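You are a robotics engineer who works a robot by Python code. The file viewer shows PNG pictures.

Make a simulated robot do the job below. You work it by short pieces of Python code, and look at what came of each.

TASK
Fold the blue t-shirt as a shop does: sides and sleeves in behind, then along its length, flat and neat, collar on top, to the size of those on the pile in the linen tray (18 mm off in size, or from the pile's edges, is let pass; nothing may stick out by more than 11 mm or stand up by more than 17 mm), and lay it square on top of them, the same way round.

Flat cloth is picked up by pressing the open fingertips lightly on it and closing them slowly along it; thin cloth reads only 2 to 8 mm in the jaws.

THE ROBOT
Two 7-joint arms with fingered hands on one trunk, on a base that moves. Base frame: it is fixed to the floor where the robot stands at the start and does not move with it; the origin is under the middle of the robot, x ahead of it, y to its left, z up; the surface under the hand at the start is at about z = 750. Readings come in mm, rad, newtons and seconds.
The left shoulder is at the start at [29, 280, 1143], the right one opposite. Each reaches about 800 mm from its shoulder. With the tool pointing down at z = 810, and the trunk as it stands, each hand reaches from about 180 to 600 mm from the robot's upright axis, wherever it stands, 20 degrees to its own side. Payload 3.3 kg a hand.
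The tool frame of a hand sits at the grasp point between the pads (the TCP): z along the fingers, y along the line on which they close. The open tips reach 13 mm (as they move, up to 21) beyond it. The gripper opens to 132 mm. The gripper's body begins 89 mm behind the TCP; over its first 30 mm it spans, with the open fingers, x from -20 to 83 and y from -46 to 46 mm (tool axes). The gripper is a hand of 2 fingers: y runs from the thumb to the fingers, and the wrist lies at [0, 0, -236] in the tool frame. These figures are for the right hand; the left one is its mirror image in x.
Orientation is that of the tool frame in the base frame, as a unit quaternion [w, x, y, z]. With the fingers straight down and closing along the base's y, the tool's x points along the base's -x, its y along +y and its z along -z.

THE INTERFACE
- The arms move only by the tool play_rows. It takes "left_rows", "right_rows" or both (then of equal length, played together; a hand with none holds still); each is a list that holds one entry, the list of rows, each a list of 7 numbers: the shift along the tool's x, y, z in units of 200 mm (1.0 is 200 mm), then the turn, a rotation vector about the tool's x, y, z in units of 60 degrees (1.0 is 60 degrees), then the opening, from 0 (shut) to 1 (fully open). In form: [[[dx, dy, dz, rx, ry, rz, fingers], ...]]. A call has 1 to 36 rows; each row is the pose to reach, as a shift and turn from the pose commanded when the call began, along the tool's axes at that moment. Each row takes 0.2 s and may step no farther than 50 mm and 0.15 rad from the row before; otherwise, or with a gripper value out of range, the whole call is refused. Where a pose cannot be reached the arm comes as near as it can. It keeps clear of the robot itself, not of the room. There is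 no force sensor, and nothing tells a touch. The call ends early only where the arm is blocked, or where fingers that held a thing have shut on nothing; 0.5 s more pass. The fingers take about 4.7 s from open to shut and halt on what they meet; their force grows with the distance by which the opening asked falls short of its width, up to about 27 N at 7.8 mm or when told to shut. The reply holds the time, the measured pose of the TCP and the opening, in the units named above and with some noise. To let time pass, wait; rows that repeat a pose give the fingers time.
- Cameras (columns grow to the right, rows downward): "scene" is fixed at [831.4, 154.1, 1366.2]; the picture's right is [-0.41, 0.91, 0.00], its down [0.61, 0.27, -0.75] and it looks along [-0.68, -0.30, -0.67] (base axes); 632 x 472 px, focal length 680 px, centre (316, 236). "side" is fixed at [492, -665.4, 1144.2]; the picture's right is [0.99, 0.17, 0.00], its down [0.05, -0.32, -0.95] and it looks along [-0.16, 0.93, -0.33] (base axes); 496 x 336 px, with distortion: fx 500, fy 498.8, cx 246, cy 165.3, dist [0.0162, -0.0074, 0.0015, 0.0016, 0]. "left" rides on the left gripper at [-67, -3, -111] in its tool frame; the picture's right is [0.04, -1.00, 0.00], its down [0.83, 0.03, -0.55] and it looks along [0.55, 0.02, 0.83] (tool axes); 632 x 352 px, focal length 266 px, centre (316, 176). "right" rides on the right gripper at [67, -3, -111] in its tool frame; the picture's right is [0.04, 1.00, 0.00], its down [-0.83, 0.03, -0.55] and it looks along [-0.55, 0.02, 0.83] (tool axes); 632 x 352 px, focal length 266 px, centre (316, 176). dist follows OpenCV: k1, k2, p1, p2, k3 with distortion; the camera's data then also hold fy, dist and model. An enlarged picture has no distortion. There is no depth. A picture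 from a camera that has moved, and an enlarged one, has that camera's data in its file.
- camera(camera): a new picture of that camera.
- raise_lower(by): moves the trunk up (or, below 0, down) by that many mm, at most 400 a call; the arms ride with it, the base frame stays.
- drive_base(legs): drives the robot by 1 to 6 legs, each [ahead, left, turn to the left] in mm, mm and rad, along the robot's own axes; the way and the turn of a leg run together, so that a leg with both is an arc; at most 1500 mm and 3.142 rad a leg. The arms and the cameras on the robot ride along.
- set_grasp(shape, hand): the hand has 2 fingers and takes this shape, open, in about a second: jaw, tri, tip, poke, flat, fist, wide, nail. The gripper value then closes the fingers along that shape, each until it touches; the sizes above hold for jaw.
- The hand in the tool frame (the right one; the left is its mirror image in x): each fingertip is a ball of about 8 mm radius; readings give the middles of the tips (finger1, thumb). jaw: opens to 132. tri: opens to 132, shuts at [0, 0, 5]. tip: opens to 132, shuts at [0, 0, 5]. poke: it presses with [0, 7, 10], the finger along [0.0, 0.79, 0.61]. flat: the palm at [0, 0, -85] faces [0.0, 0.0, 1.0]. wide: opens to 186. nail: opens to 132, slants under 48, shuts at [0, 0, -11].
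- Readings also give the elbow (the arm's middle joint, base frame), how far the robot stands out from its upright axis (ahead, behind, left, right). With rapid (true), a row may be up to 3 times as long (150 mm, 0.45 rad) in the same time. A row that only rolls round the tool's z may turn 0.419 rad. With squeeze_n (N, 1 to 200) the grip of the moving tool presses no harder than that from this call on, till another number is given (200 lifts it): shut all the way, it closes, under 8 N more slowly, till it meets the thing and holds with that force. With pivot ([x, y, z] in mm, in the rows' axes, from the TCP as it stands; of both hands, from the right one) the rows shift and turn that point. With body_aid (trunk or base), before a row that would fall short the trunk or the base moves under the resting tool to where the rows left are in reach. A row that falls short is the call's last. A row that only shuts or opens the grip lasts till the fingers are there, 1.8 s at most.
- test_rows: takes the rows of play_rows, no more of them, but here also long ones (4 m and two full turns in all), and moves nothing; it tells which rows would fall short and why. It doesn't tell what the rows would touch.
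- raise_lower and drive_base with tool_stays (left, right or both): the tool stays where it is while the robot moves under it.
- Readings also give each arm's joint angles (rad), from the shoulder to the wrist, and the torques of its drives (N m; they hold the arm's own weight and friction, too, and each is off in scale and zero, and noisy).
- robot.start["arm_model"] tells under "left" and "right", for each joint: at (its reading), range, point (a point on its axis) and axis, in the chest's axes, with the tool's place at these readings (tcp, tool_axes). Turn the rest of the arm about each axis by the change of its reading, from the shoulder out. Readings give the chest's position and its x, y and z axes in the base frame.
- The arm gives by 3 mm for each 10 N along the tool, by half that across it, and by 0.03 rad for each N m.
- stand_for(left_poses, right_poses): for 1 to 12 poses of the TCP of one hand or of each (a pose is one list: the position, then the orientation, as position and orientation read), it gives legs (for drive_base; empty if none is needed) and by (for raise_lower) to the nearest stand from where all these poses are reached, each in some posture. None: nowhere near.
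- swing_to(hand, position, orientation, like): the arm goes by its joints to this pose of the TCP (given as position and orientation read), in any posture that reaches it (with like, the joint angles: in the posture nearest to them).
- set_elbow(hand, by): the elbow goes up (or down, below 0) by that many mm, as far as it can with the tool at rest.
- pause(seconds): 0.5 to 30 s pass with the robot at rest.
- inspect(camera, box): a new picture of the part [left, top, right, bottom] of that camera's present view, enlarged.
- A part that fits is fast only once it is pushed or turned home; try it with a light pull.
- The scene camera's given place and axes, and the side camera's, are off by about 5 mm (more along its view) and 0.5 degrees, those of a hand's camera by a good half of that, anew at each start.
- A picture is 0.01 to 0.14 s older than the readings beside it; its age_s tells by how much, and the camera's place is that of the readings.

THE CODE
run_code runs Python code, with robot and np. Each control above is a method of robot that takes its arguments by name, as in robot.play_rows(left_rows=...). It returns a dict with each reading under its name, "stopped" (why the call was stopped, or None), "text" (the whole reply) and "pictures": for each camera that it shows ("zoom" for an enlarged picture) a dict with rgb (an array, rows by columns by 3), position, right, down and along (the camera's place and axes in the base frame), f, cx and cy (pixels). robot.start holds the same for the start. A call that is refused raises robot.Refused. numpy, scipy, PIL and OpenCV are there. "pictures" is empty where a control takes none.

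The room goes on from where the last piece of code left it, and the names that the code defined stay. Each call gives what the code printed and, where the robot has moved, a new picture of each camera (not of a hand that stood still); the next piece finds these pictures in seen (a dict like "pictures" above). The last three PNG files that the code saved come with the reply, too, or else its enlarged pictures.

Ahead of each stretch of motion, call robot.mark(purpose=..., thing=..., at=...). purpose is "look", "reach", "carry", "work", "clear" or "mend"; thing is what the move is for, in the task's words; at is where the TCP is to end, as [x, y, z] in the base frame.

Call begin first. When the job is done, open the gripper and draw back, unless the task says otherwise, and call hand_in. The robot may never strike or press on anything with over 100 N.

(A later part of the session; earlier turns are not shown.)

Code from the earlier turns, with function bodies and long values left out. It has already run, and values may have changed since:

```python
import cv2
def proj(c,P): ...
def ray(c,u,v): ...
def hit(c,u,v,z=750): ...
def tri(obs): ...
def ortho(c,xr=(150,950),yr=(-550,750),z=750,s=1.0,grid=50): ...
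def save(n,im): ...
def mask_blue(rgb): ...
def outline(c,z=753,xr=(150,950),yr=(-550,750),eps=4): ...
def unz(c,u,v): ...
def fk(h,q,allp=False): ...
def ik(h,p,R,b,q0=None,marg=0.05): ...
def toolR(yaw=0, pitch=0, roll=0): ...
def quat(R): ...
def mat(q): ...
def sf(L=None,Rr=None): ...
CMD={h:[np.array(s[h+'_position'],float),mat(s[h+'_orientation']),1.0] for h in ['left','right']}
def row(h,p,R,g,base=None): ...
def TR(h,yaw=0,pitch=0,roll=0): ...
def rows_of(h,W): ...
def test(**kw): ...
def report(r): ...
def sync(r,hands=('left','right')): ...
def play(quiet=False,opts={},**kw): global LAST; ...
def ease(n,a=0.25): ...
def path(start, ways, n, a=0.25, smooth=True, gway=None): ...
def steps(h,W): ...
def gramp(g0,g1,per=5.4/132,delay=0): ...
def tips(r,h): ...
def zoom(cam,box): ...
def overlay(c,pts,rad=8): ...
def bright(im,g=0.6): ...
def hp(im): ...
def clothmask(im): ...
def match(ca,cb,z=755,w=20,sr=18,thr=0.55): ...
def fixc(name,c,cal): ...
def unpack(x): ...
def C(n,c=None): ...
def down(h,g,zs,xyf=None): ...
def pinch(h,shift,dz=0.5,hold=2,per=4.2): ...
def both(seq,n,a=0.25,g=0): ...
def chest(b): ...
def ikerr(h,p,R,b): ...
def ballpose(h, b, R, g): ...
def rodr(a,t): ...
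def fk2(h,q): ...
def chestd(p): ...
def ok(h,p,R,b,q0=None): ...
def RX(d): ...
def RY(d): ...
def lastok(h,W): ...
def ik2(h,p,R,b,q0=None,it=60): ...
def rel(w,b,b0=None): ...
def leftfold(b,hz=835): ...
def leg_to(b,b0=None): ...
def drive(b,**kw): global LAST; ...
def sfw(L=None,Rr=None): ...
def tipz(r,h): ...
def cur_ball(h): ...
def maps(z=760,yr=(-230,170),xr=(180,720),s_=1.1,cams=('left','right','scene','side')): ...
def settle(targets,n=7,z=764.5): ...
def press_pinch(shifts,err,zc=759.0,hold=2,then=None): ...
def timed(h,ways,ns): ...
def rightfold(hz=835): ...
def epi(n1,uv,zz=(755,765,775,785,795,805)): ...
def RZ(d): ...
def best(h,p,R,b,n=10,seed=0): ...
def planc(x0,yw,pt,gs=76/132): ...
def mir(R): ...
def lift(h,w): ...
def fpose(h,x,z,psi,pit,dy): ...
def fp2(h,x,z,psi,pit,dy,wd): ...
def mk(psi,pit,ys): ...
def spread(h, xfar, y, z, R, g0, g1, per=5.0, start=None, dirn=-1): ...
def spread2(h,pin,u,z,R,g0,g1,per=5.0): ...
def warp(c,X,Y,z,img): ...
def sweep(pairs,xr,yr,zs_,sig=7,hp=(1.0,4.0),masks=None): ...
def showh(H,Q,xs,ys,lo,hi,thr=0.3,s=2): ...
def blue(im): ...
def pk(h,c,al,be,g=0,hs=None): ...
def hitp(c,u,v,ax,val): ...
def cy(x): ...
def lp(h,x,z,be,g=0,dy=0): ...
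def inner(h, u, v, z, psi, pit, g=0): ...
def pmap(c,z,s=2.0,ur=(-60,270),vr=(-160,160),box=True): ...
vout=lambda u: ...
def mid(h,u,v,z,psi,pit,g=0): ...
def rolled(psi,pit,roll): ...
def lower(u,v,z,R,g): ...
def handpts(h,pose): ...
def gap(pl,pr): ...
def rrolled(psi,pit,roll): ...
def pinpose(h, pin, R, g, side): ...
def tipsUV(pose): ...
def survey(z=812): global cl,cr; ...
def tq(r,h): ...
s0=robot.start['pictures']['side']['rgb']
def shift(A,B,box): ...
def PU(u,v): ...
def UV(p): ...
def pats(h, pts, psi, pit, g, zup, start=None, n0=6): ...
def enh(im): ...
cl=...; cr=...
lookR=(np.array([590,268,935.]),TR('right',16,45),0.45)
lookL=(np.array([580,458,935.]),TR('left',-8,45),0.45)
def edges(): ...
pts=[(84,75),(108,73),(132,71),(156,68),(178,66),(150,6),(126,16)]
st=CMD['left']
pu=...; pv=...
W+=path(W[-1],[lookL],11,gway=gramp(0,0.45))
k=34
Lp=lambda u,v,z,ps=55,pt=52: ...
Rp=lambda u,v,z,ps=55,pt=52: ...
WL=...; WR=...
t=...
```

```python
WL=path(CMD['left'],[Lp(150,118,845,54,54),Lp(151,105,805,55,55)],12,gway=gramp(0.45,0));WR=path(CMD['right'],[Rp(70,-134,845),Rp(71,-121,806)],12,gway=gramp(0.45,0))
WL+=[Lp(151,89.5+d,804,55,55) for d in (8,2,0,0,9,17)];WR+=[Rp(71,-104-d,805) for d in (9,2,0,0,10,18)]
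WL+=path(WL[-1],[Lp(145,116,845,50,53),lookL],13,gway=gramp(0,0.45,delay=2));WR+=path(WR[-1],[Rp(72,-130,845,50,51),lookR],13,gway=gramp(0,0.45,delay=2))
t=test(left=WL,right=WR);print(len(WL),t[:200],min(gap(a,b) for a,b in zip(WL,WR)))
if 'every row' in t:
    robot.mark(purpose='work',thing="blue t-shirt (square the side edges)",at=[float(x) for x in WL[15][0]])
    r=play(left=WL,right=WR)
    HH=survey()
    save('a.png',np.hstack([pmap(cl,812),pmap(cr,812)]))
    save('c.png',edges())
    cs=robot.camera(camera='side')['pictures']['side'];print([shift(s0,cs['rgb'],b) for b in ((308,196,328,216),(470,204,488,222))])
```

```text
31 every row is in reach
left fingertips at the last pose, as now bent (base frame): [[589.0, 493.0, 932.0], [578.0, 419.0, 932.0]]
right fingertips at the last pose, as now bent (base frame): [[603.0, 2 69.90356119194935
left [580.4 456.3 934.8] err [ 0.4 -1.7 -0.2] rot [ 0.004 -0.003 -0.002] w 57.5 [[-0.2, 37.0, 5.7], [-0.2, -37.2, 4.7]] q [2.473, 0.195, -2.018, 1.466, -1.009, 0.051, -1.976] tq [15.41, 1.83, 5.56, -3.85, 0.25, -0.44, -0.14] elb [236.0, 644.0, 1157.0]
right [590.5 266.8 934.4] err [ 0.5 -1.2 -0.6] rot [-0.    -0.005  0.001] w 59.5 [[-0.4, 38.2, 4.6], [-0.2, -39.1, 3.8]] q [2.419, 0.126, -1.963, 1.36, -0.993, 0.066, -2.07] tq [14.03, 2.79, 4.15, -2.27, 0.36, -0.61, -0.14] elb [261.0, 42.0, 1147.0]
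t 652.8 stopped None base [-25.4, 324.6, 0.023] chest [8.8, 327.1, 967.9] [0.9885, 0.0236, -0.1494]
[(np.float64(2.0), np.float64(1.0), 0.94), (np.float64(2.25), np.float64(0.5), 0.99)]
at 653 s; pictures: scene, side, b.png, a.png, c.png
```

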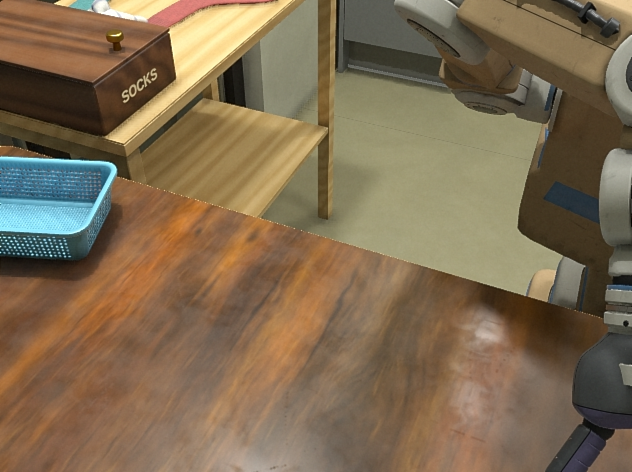

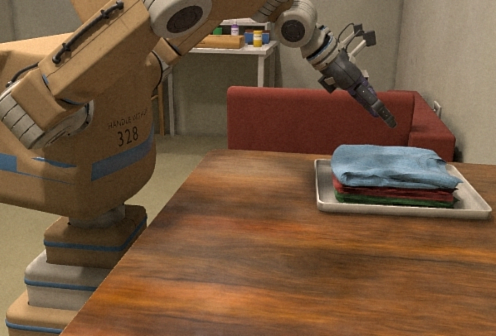

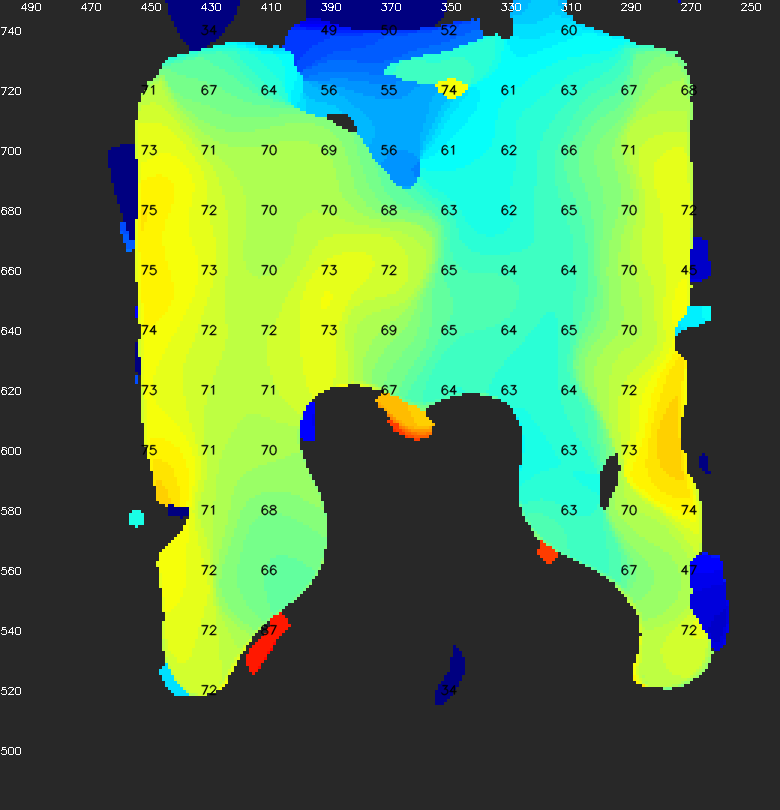

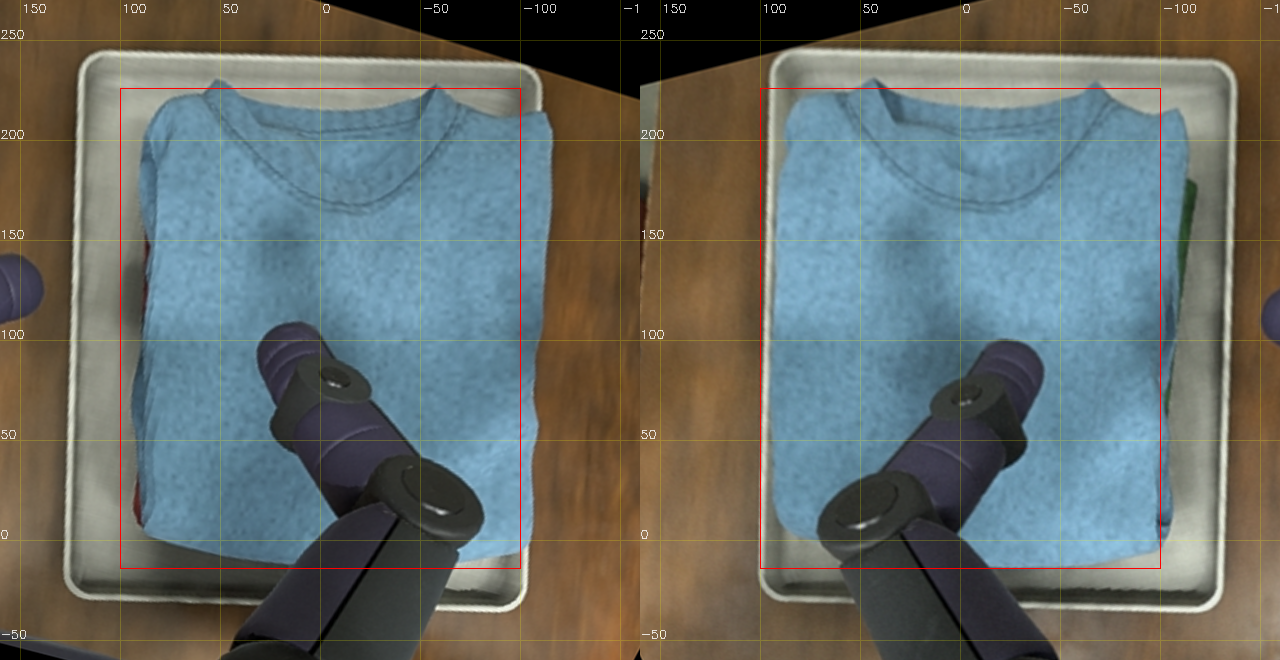

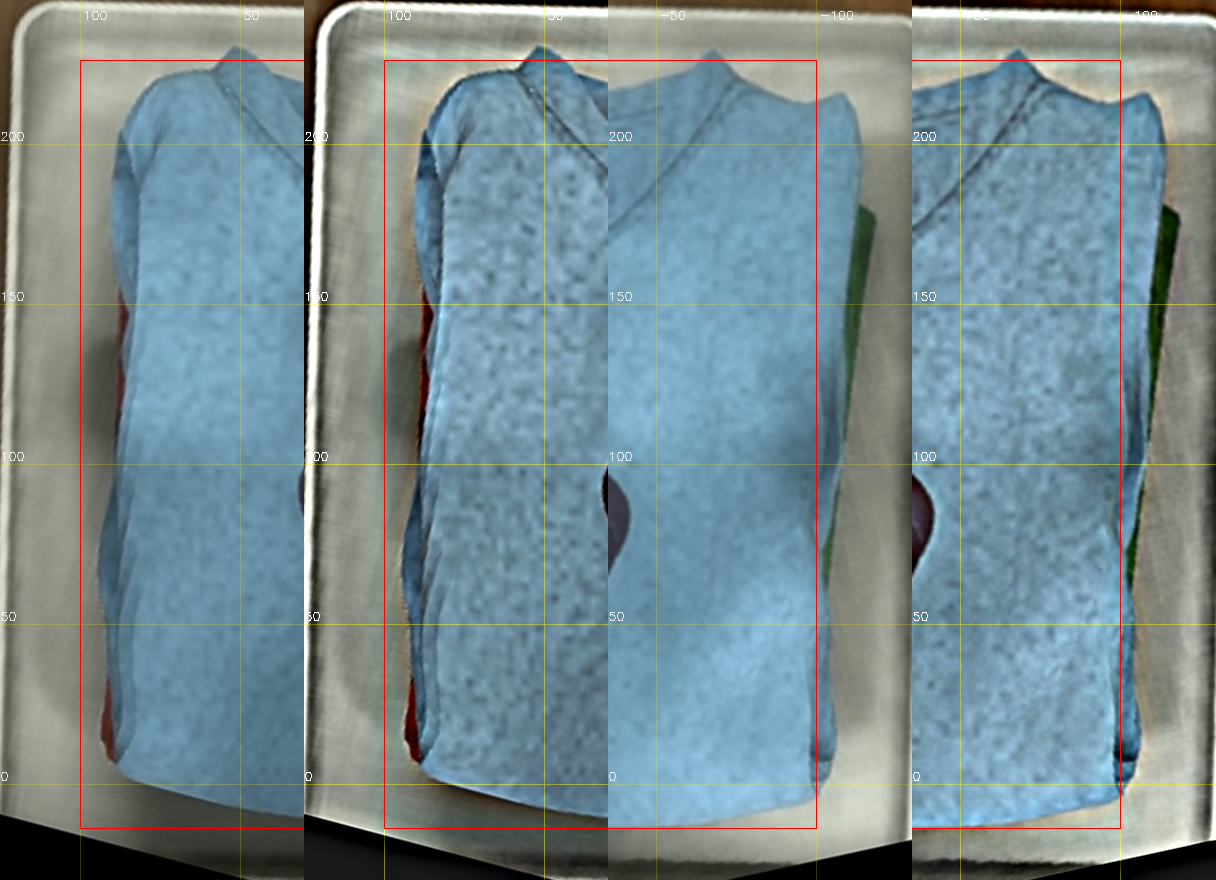

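```python
endL=(np.array([440,520,960.]),TR('left',-14,52),1.0);endR=(np.array([450,175,960.]),TR('right',22,52),1.0)
WL=path(CMD['left'],[endL],14,gway=gramp(0.45,1.0));WR=path(CMD['right'],[endR],14,gway=gramp(0.45,1.0))
t=test(left=WL,right=WR);print(t[:200])
if 'every row' in t:
    robot.mark(purpose='clear',thing="blue t-shirt on the pile",at=[float(x) for x in endL[0]])
    r=play(left=WL,right=WR)
    pl0,pr0=cl,cr
    cl=C('left',robot.camera(camera='left')['pictures']['left']);cr=C('right',robot.camera(camera='right')['pictures']['right'])
    H,Q,xs,ys=sweep([(cl,cr),(cl,pl0),(cr,pr0),(pl0,pr0)],(480,760),(240,500),np.arange(790,850,1.0),masks=blue)
    save('b.png',showh(H,Q,xs,ys,790,845,s=3))
    Hm=H[(Q>0.5)&(H>800)];print(np.percentile(Hm,[5,50,95,99]))
    zz=zoom('side',(305,110,496,230)); save('c.png',cv2.resize(zz['rgb'],None,fx=2,fy=2,interpolation=cv2.INTER_CUBIC))
    s1=robot.camera(camera='scene')['pictures']['scene']['rgb'];sd=robot.camera(camera='side')['pictures']['side']['rgb']
    save('a.png',np.vstack([np.hstack([robot.start['pictures']['scene']['rgb'],s1]),cv2.resize(np.hstack([s0,sd]),(1264,428))]))
```

```text
every row is in reach
left fingertips at the last pose, as now bent (base frame): [[454.0, 554.0, 956.0], [435.0, 481.0, 957.0]]
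right fingertips at the last pose, as now bent (base frame): [[468.0, 1
left [440.2 519.  960. ] err [ 0.2 -1.   0. ] rot [0.003 0.001 0.005] w 131.6 [[0.0, 74.3, 5.0], [-0.3, -74.8, 3.5]] q [2.712, 0.665, -1.848, 2.283, -1.148, -0.079, -1.728] tq [9.08, -2.26, 5.08, -3.98, 0.08, -0.66, -0.06] elb [154.0, 769.0, 1168.0]
right [450.1 173.5 958.9] err [ 0.1 -1.5 -1.1] rot [-0.003  0.002 -0.002] w 131.2 [[-0.2, 74.1, 5.0], [0.2, -75.4, 3.0]] q [2.686, 0.675, -1.848, 2.257, -1.077, -0.075, -1.829] tq [8.68, -1.95, 4.25, -2.87, 0.11, -0.55, -0.09] elb [179.0, -110.0, 1163.0]
t 656.1 stopped None base [-25.4, 324.6, 0.023] chest [7.5, 326.9, 967.7] [0.9887, 0.0236, -0.1482]
[809. 819. 824. 826.]
at 656 s; pictures: scene, right, left, side, b.png, c.png, a.png
```

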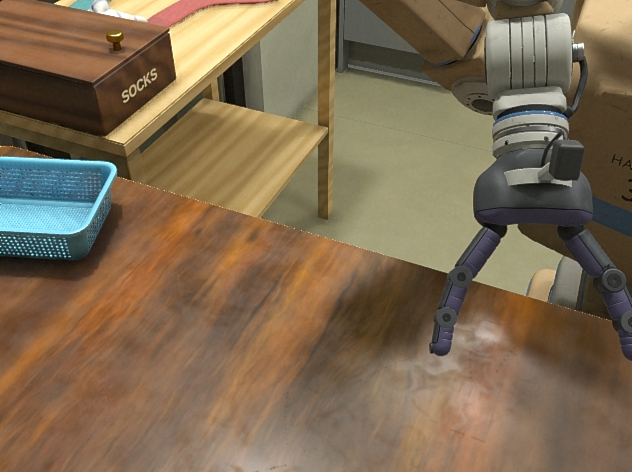

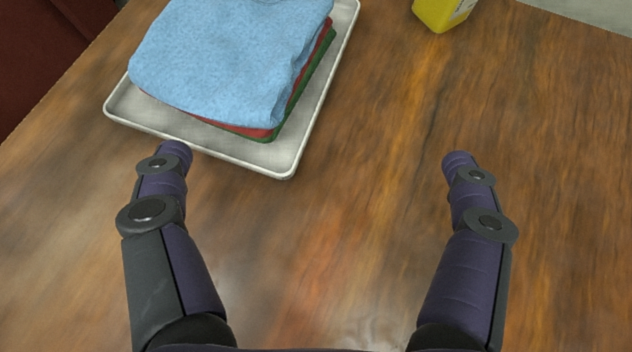

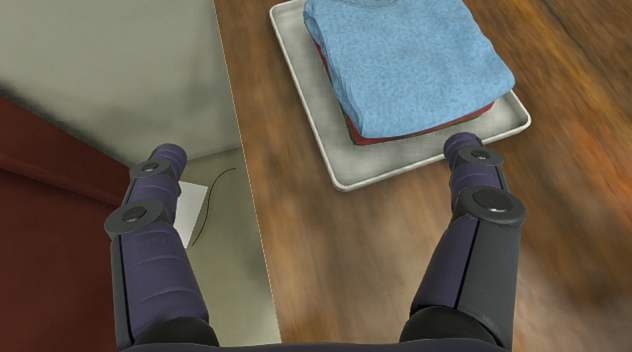

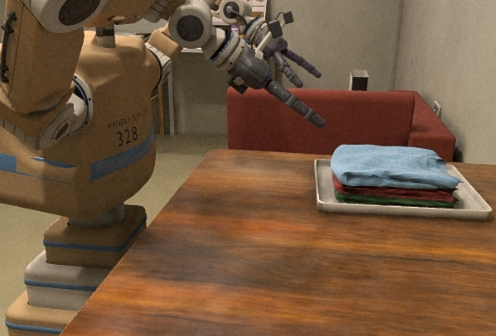

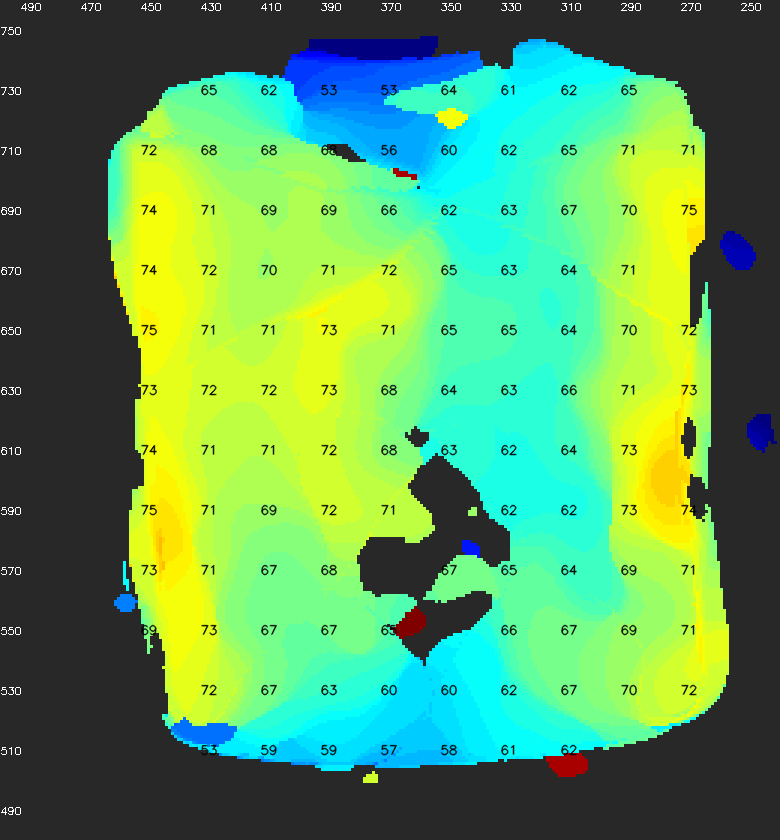

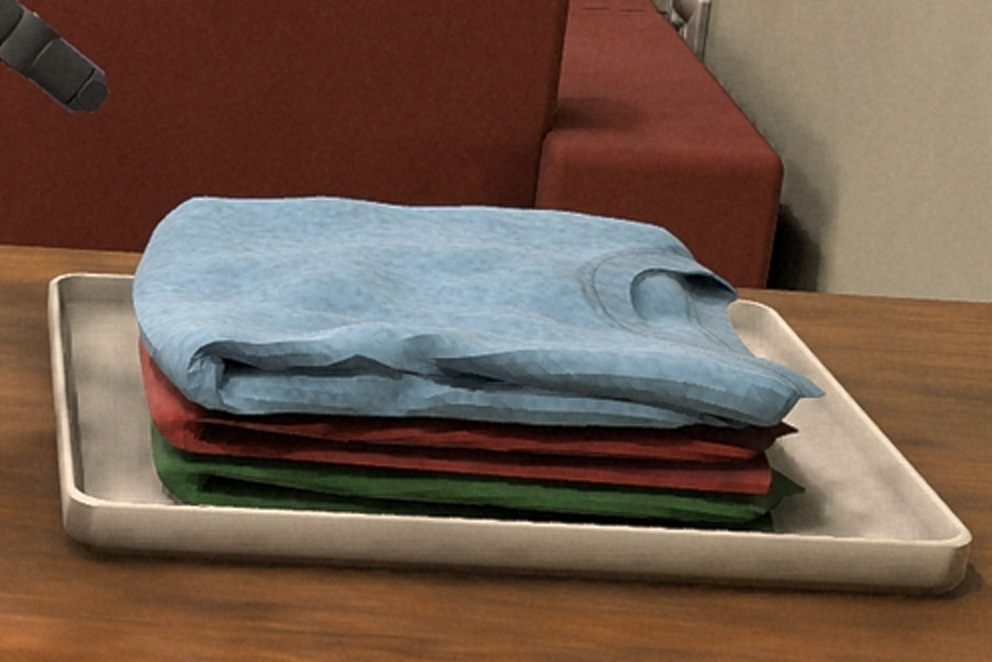

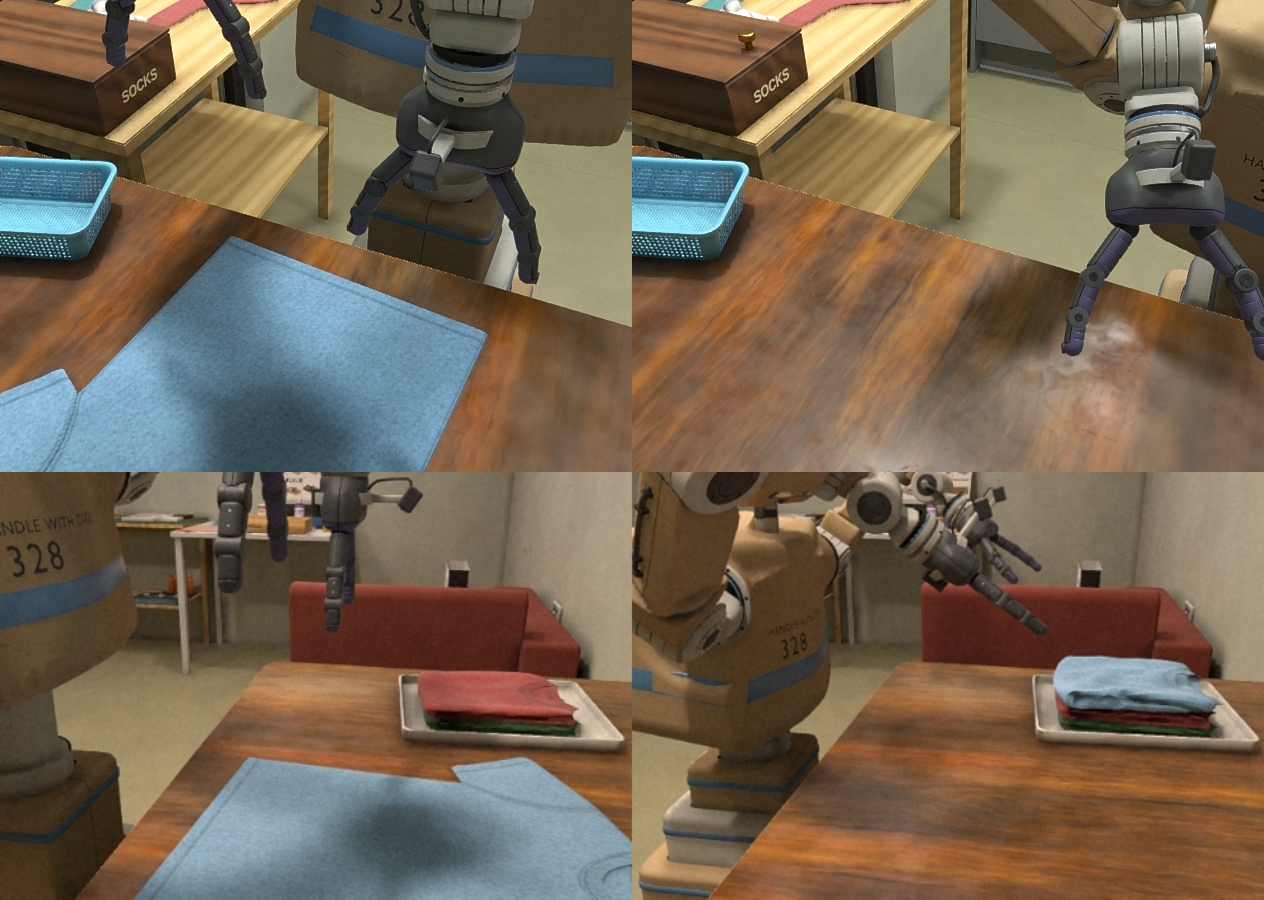

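Request:
hand_in()

```text
Handed in.
```

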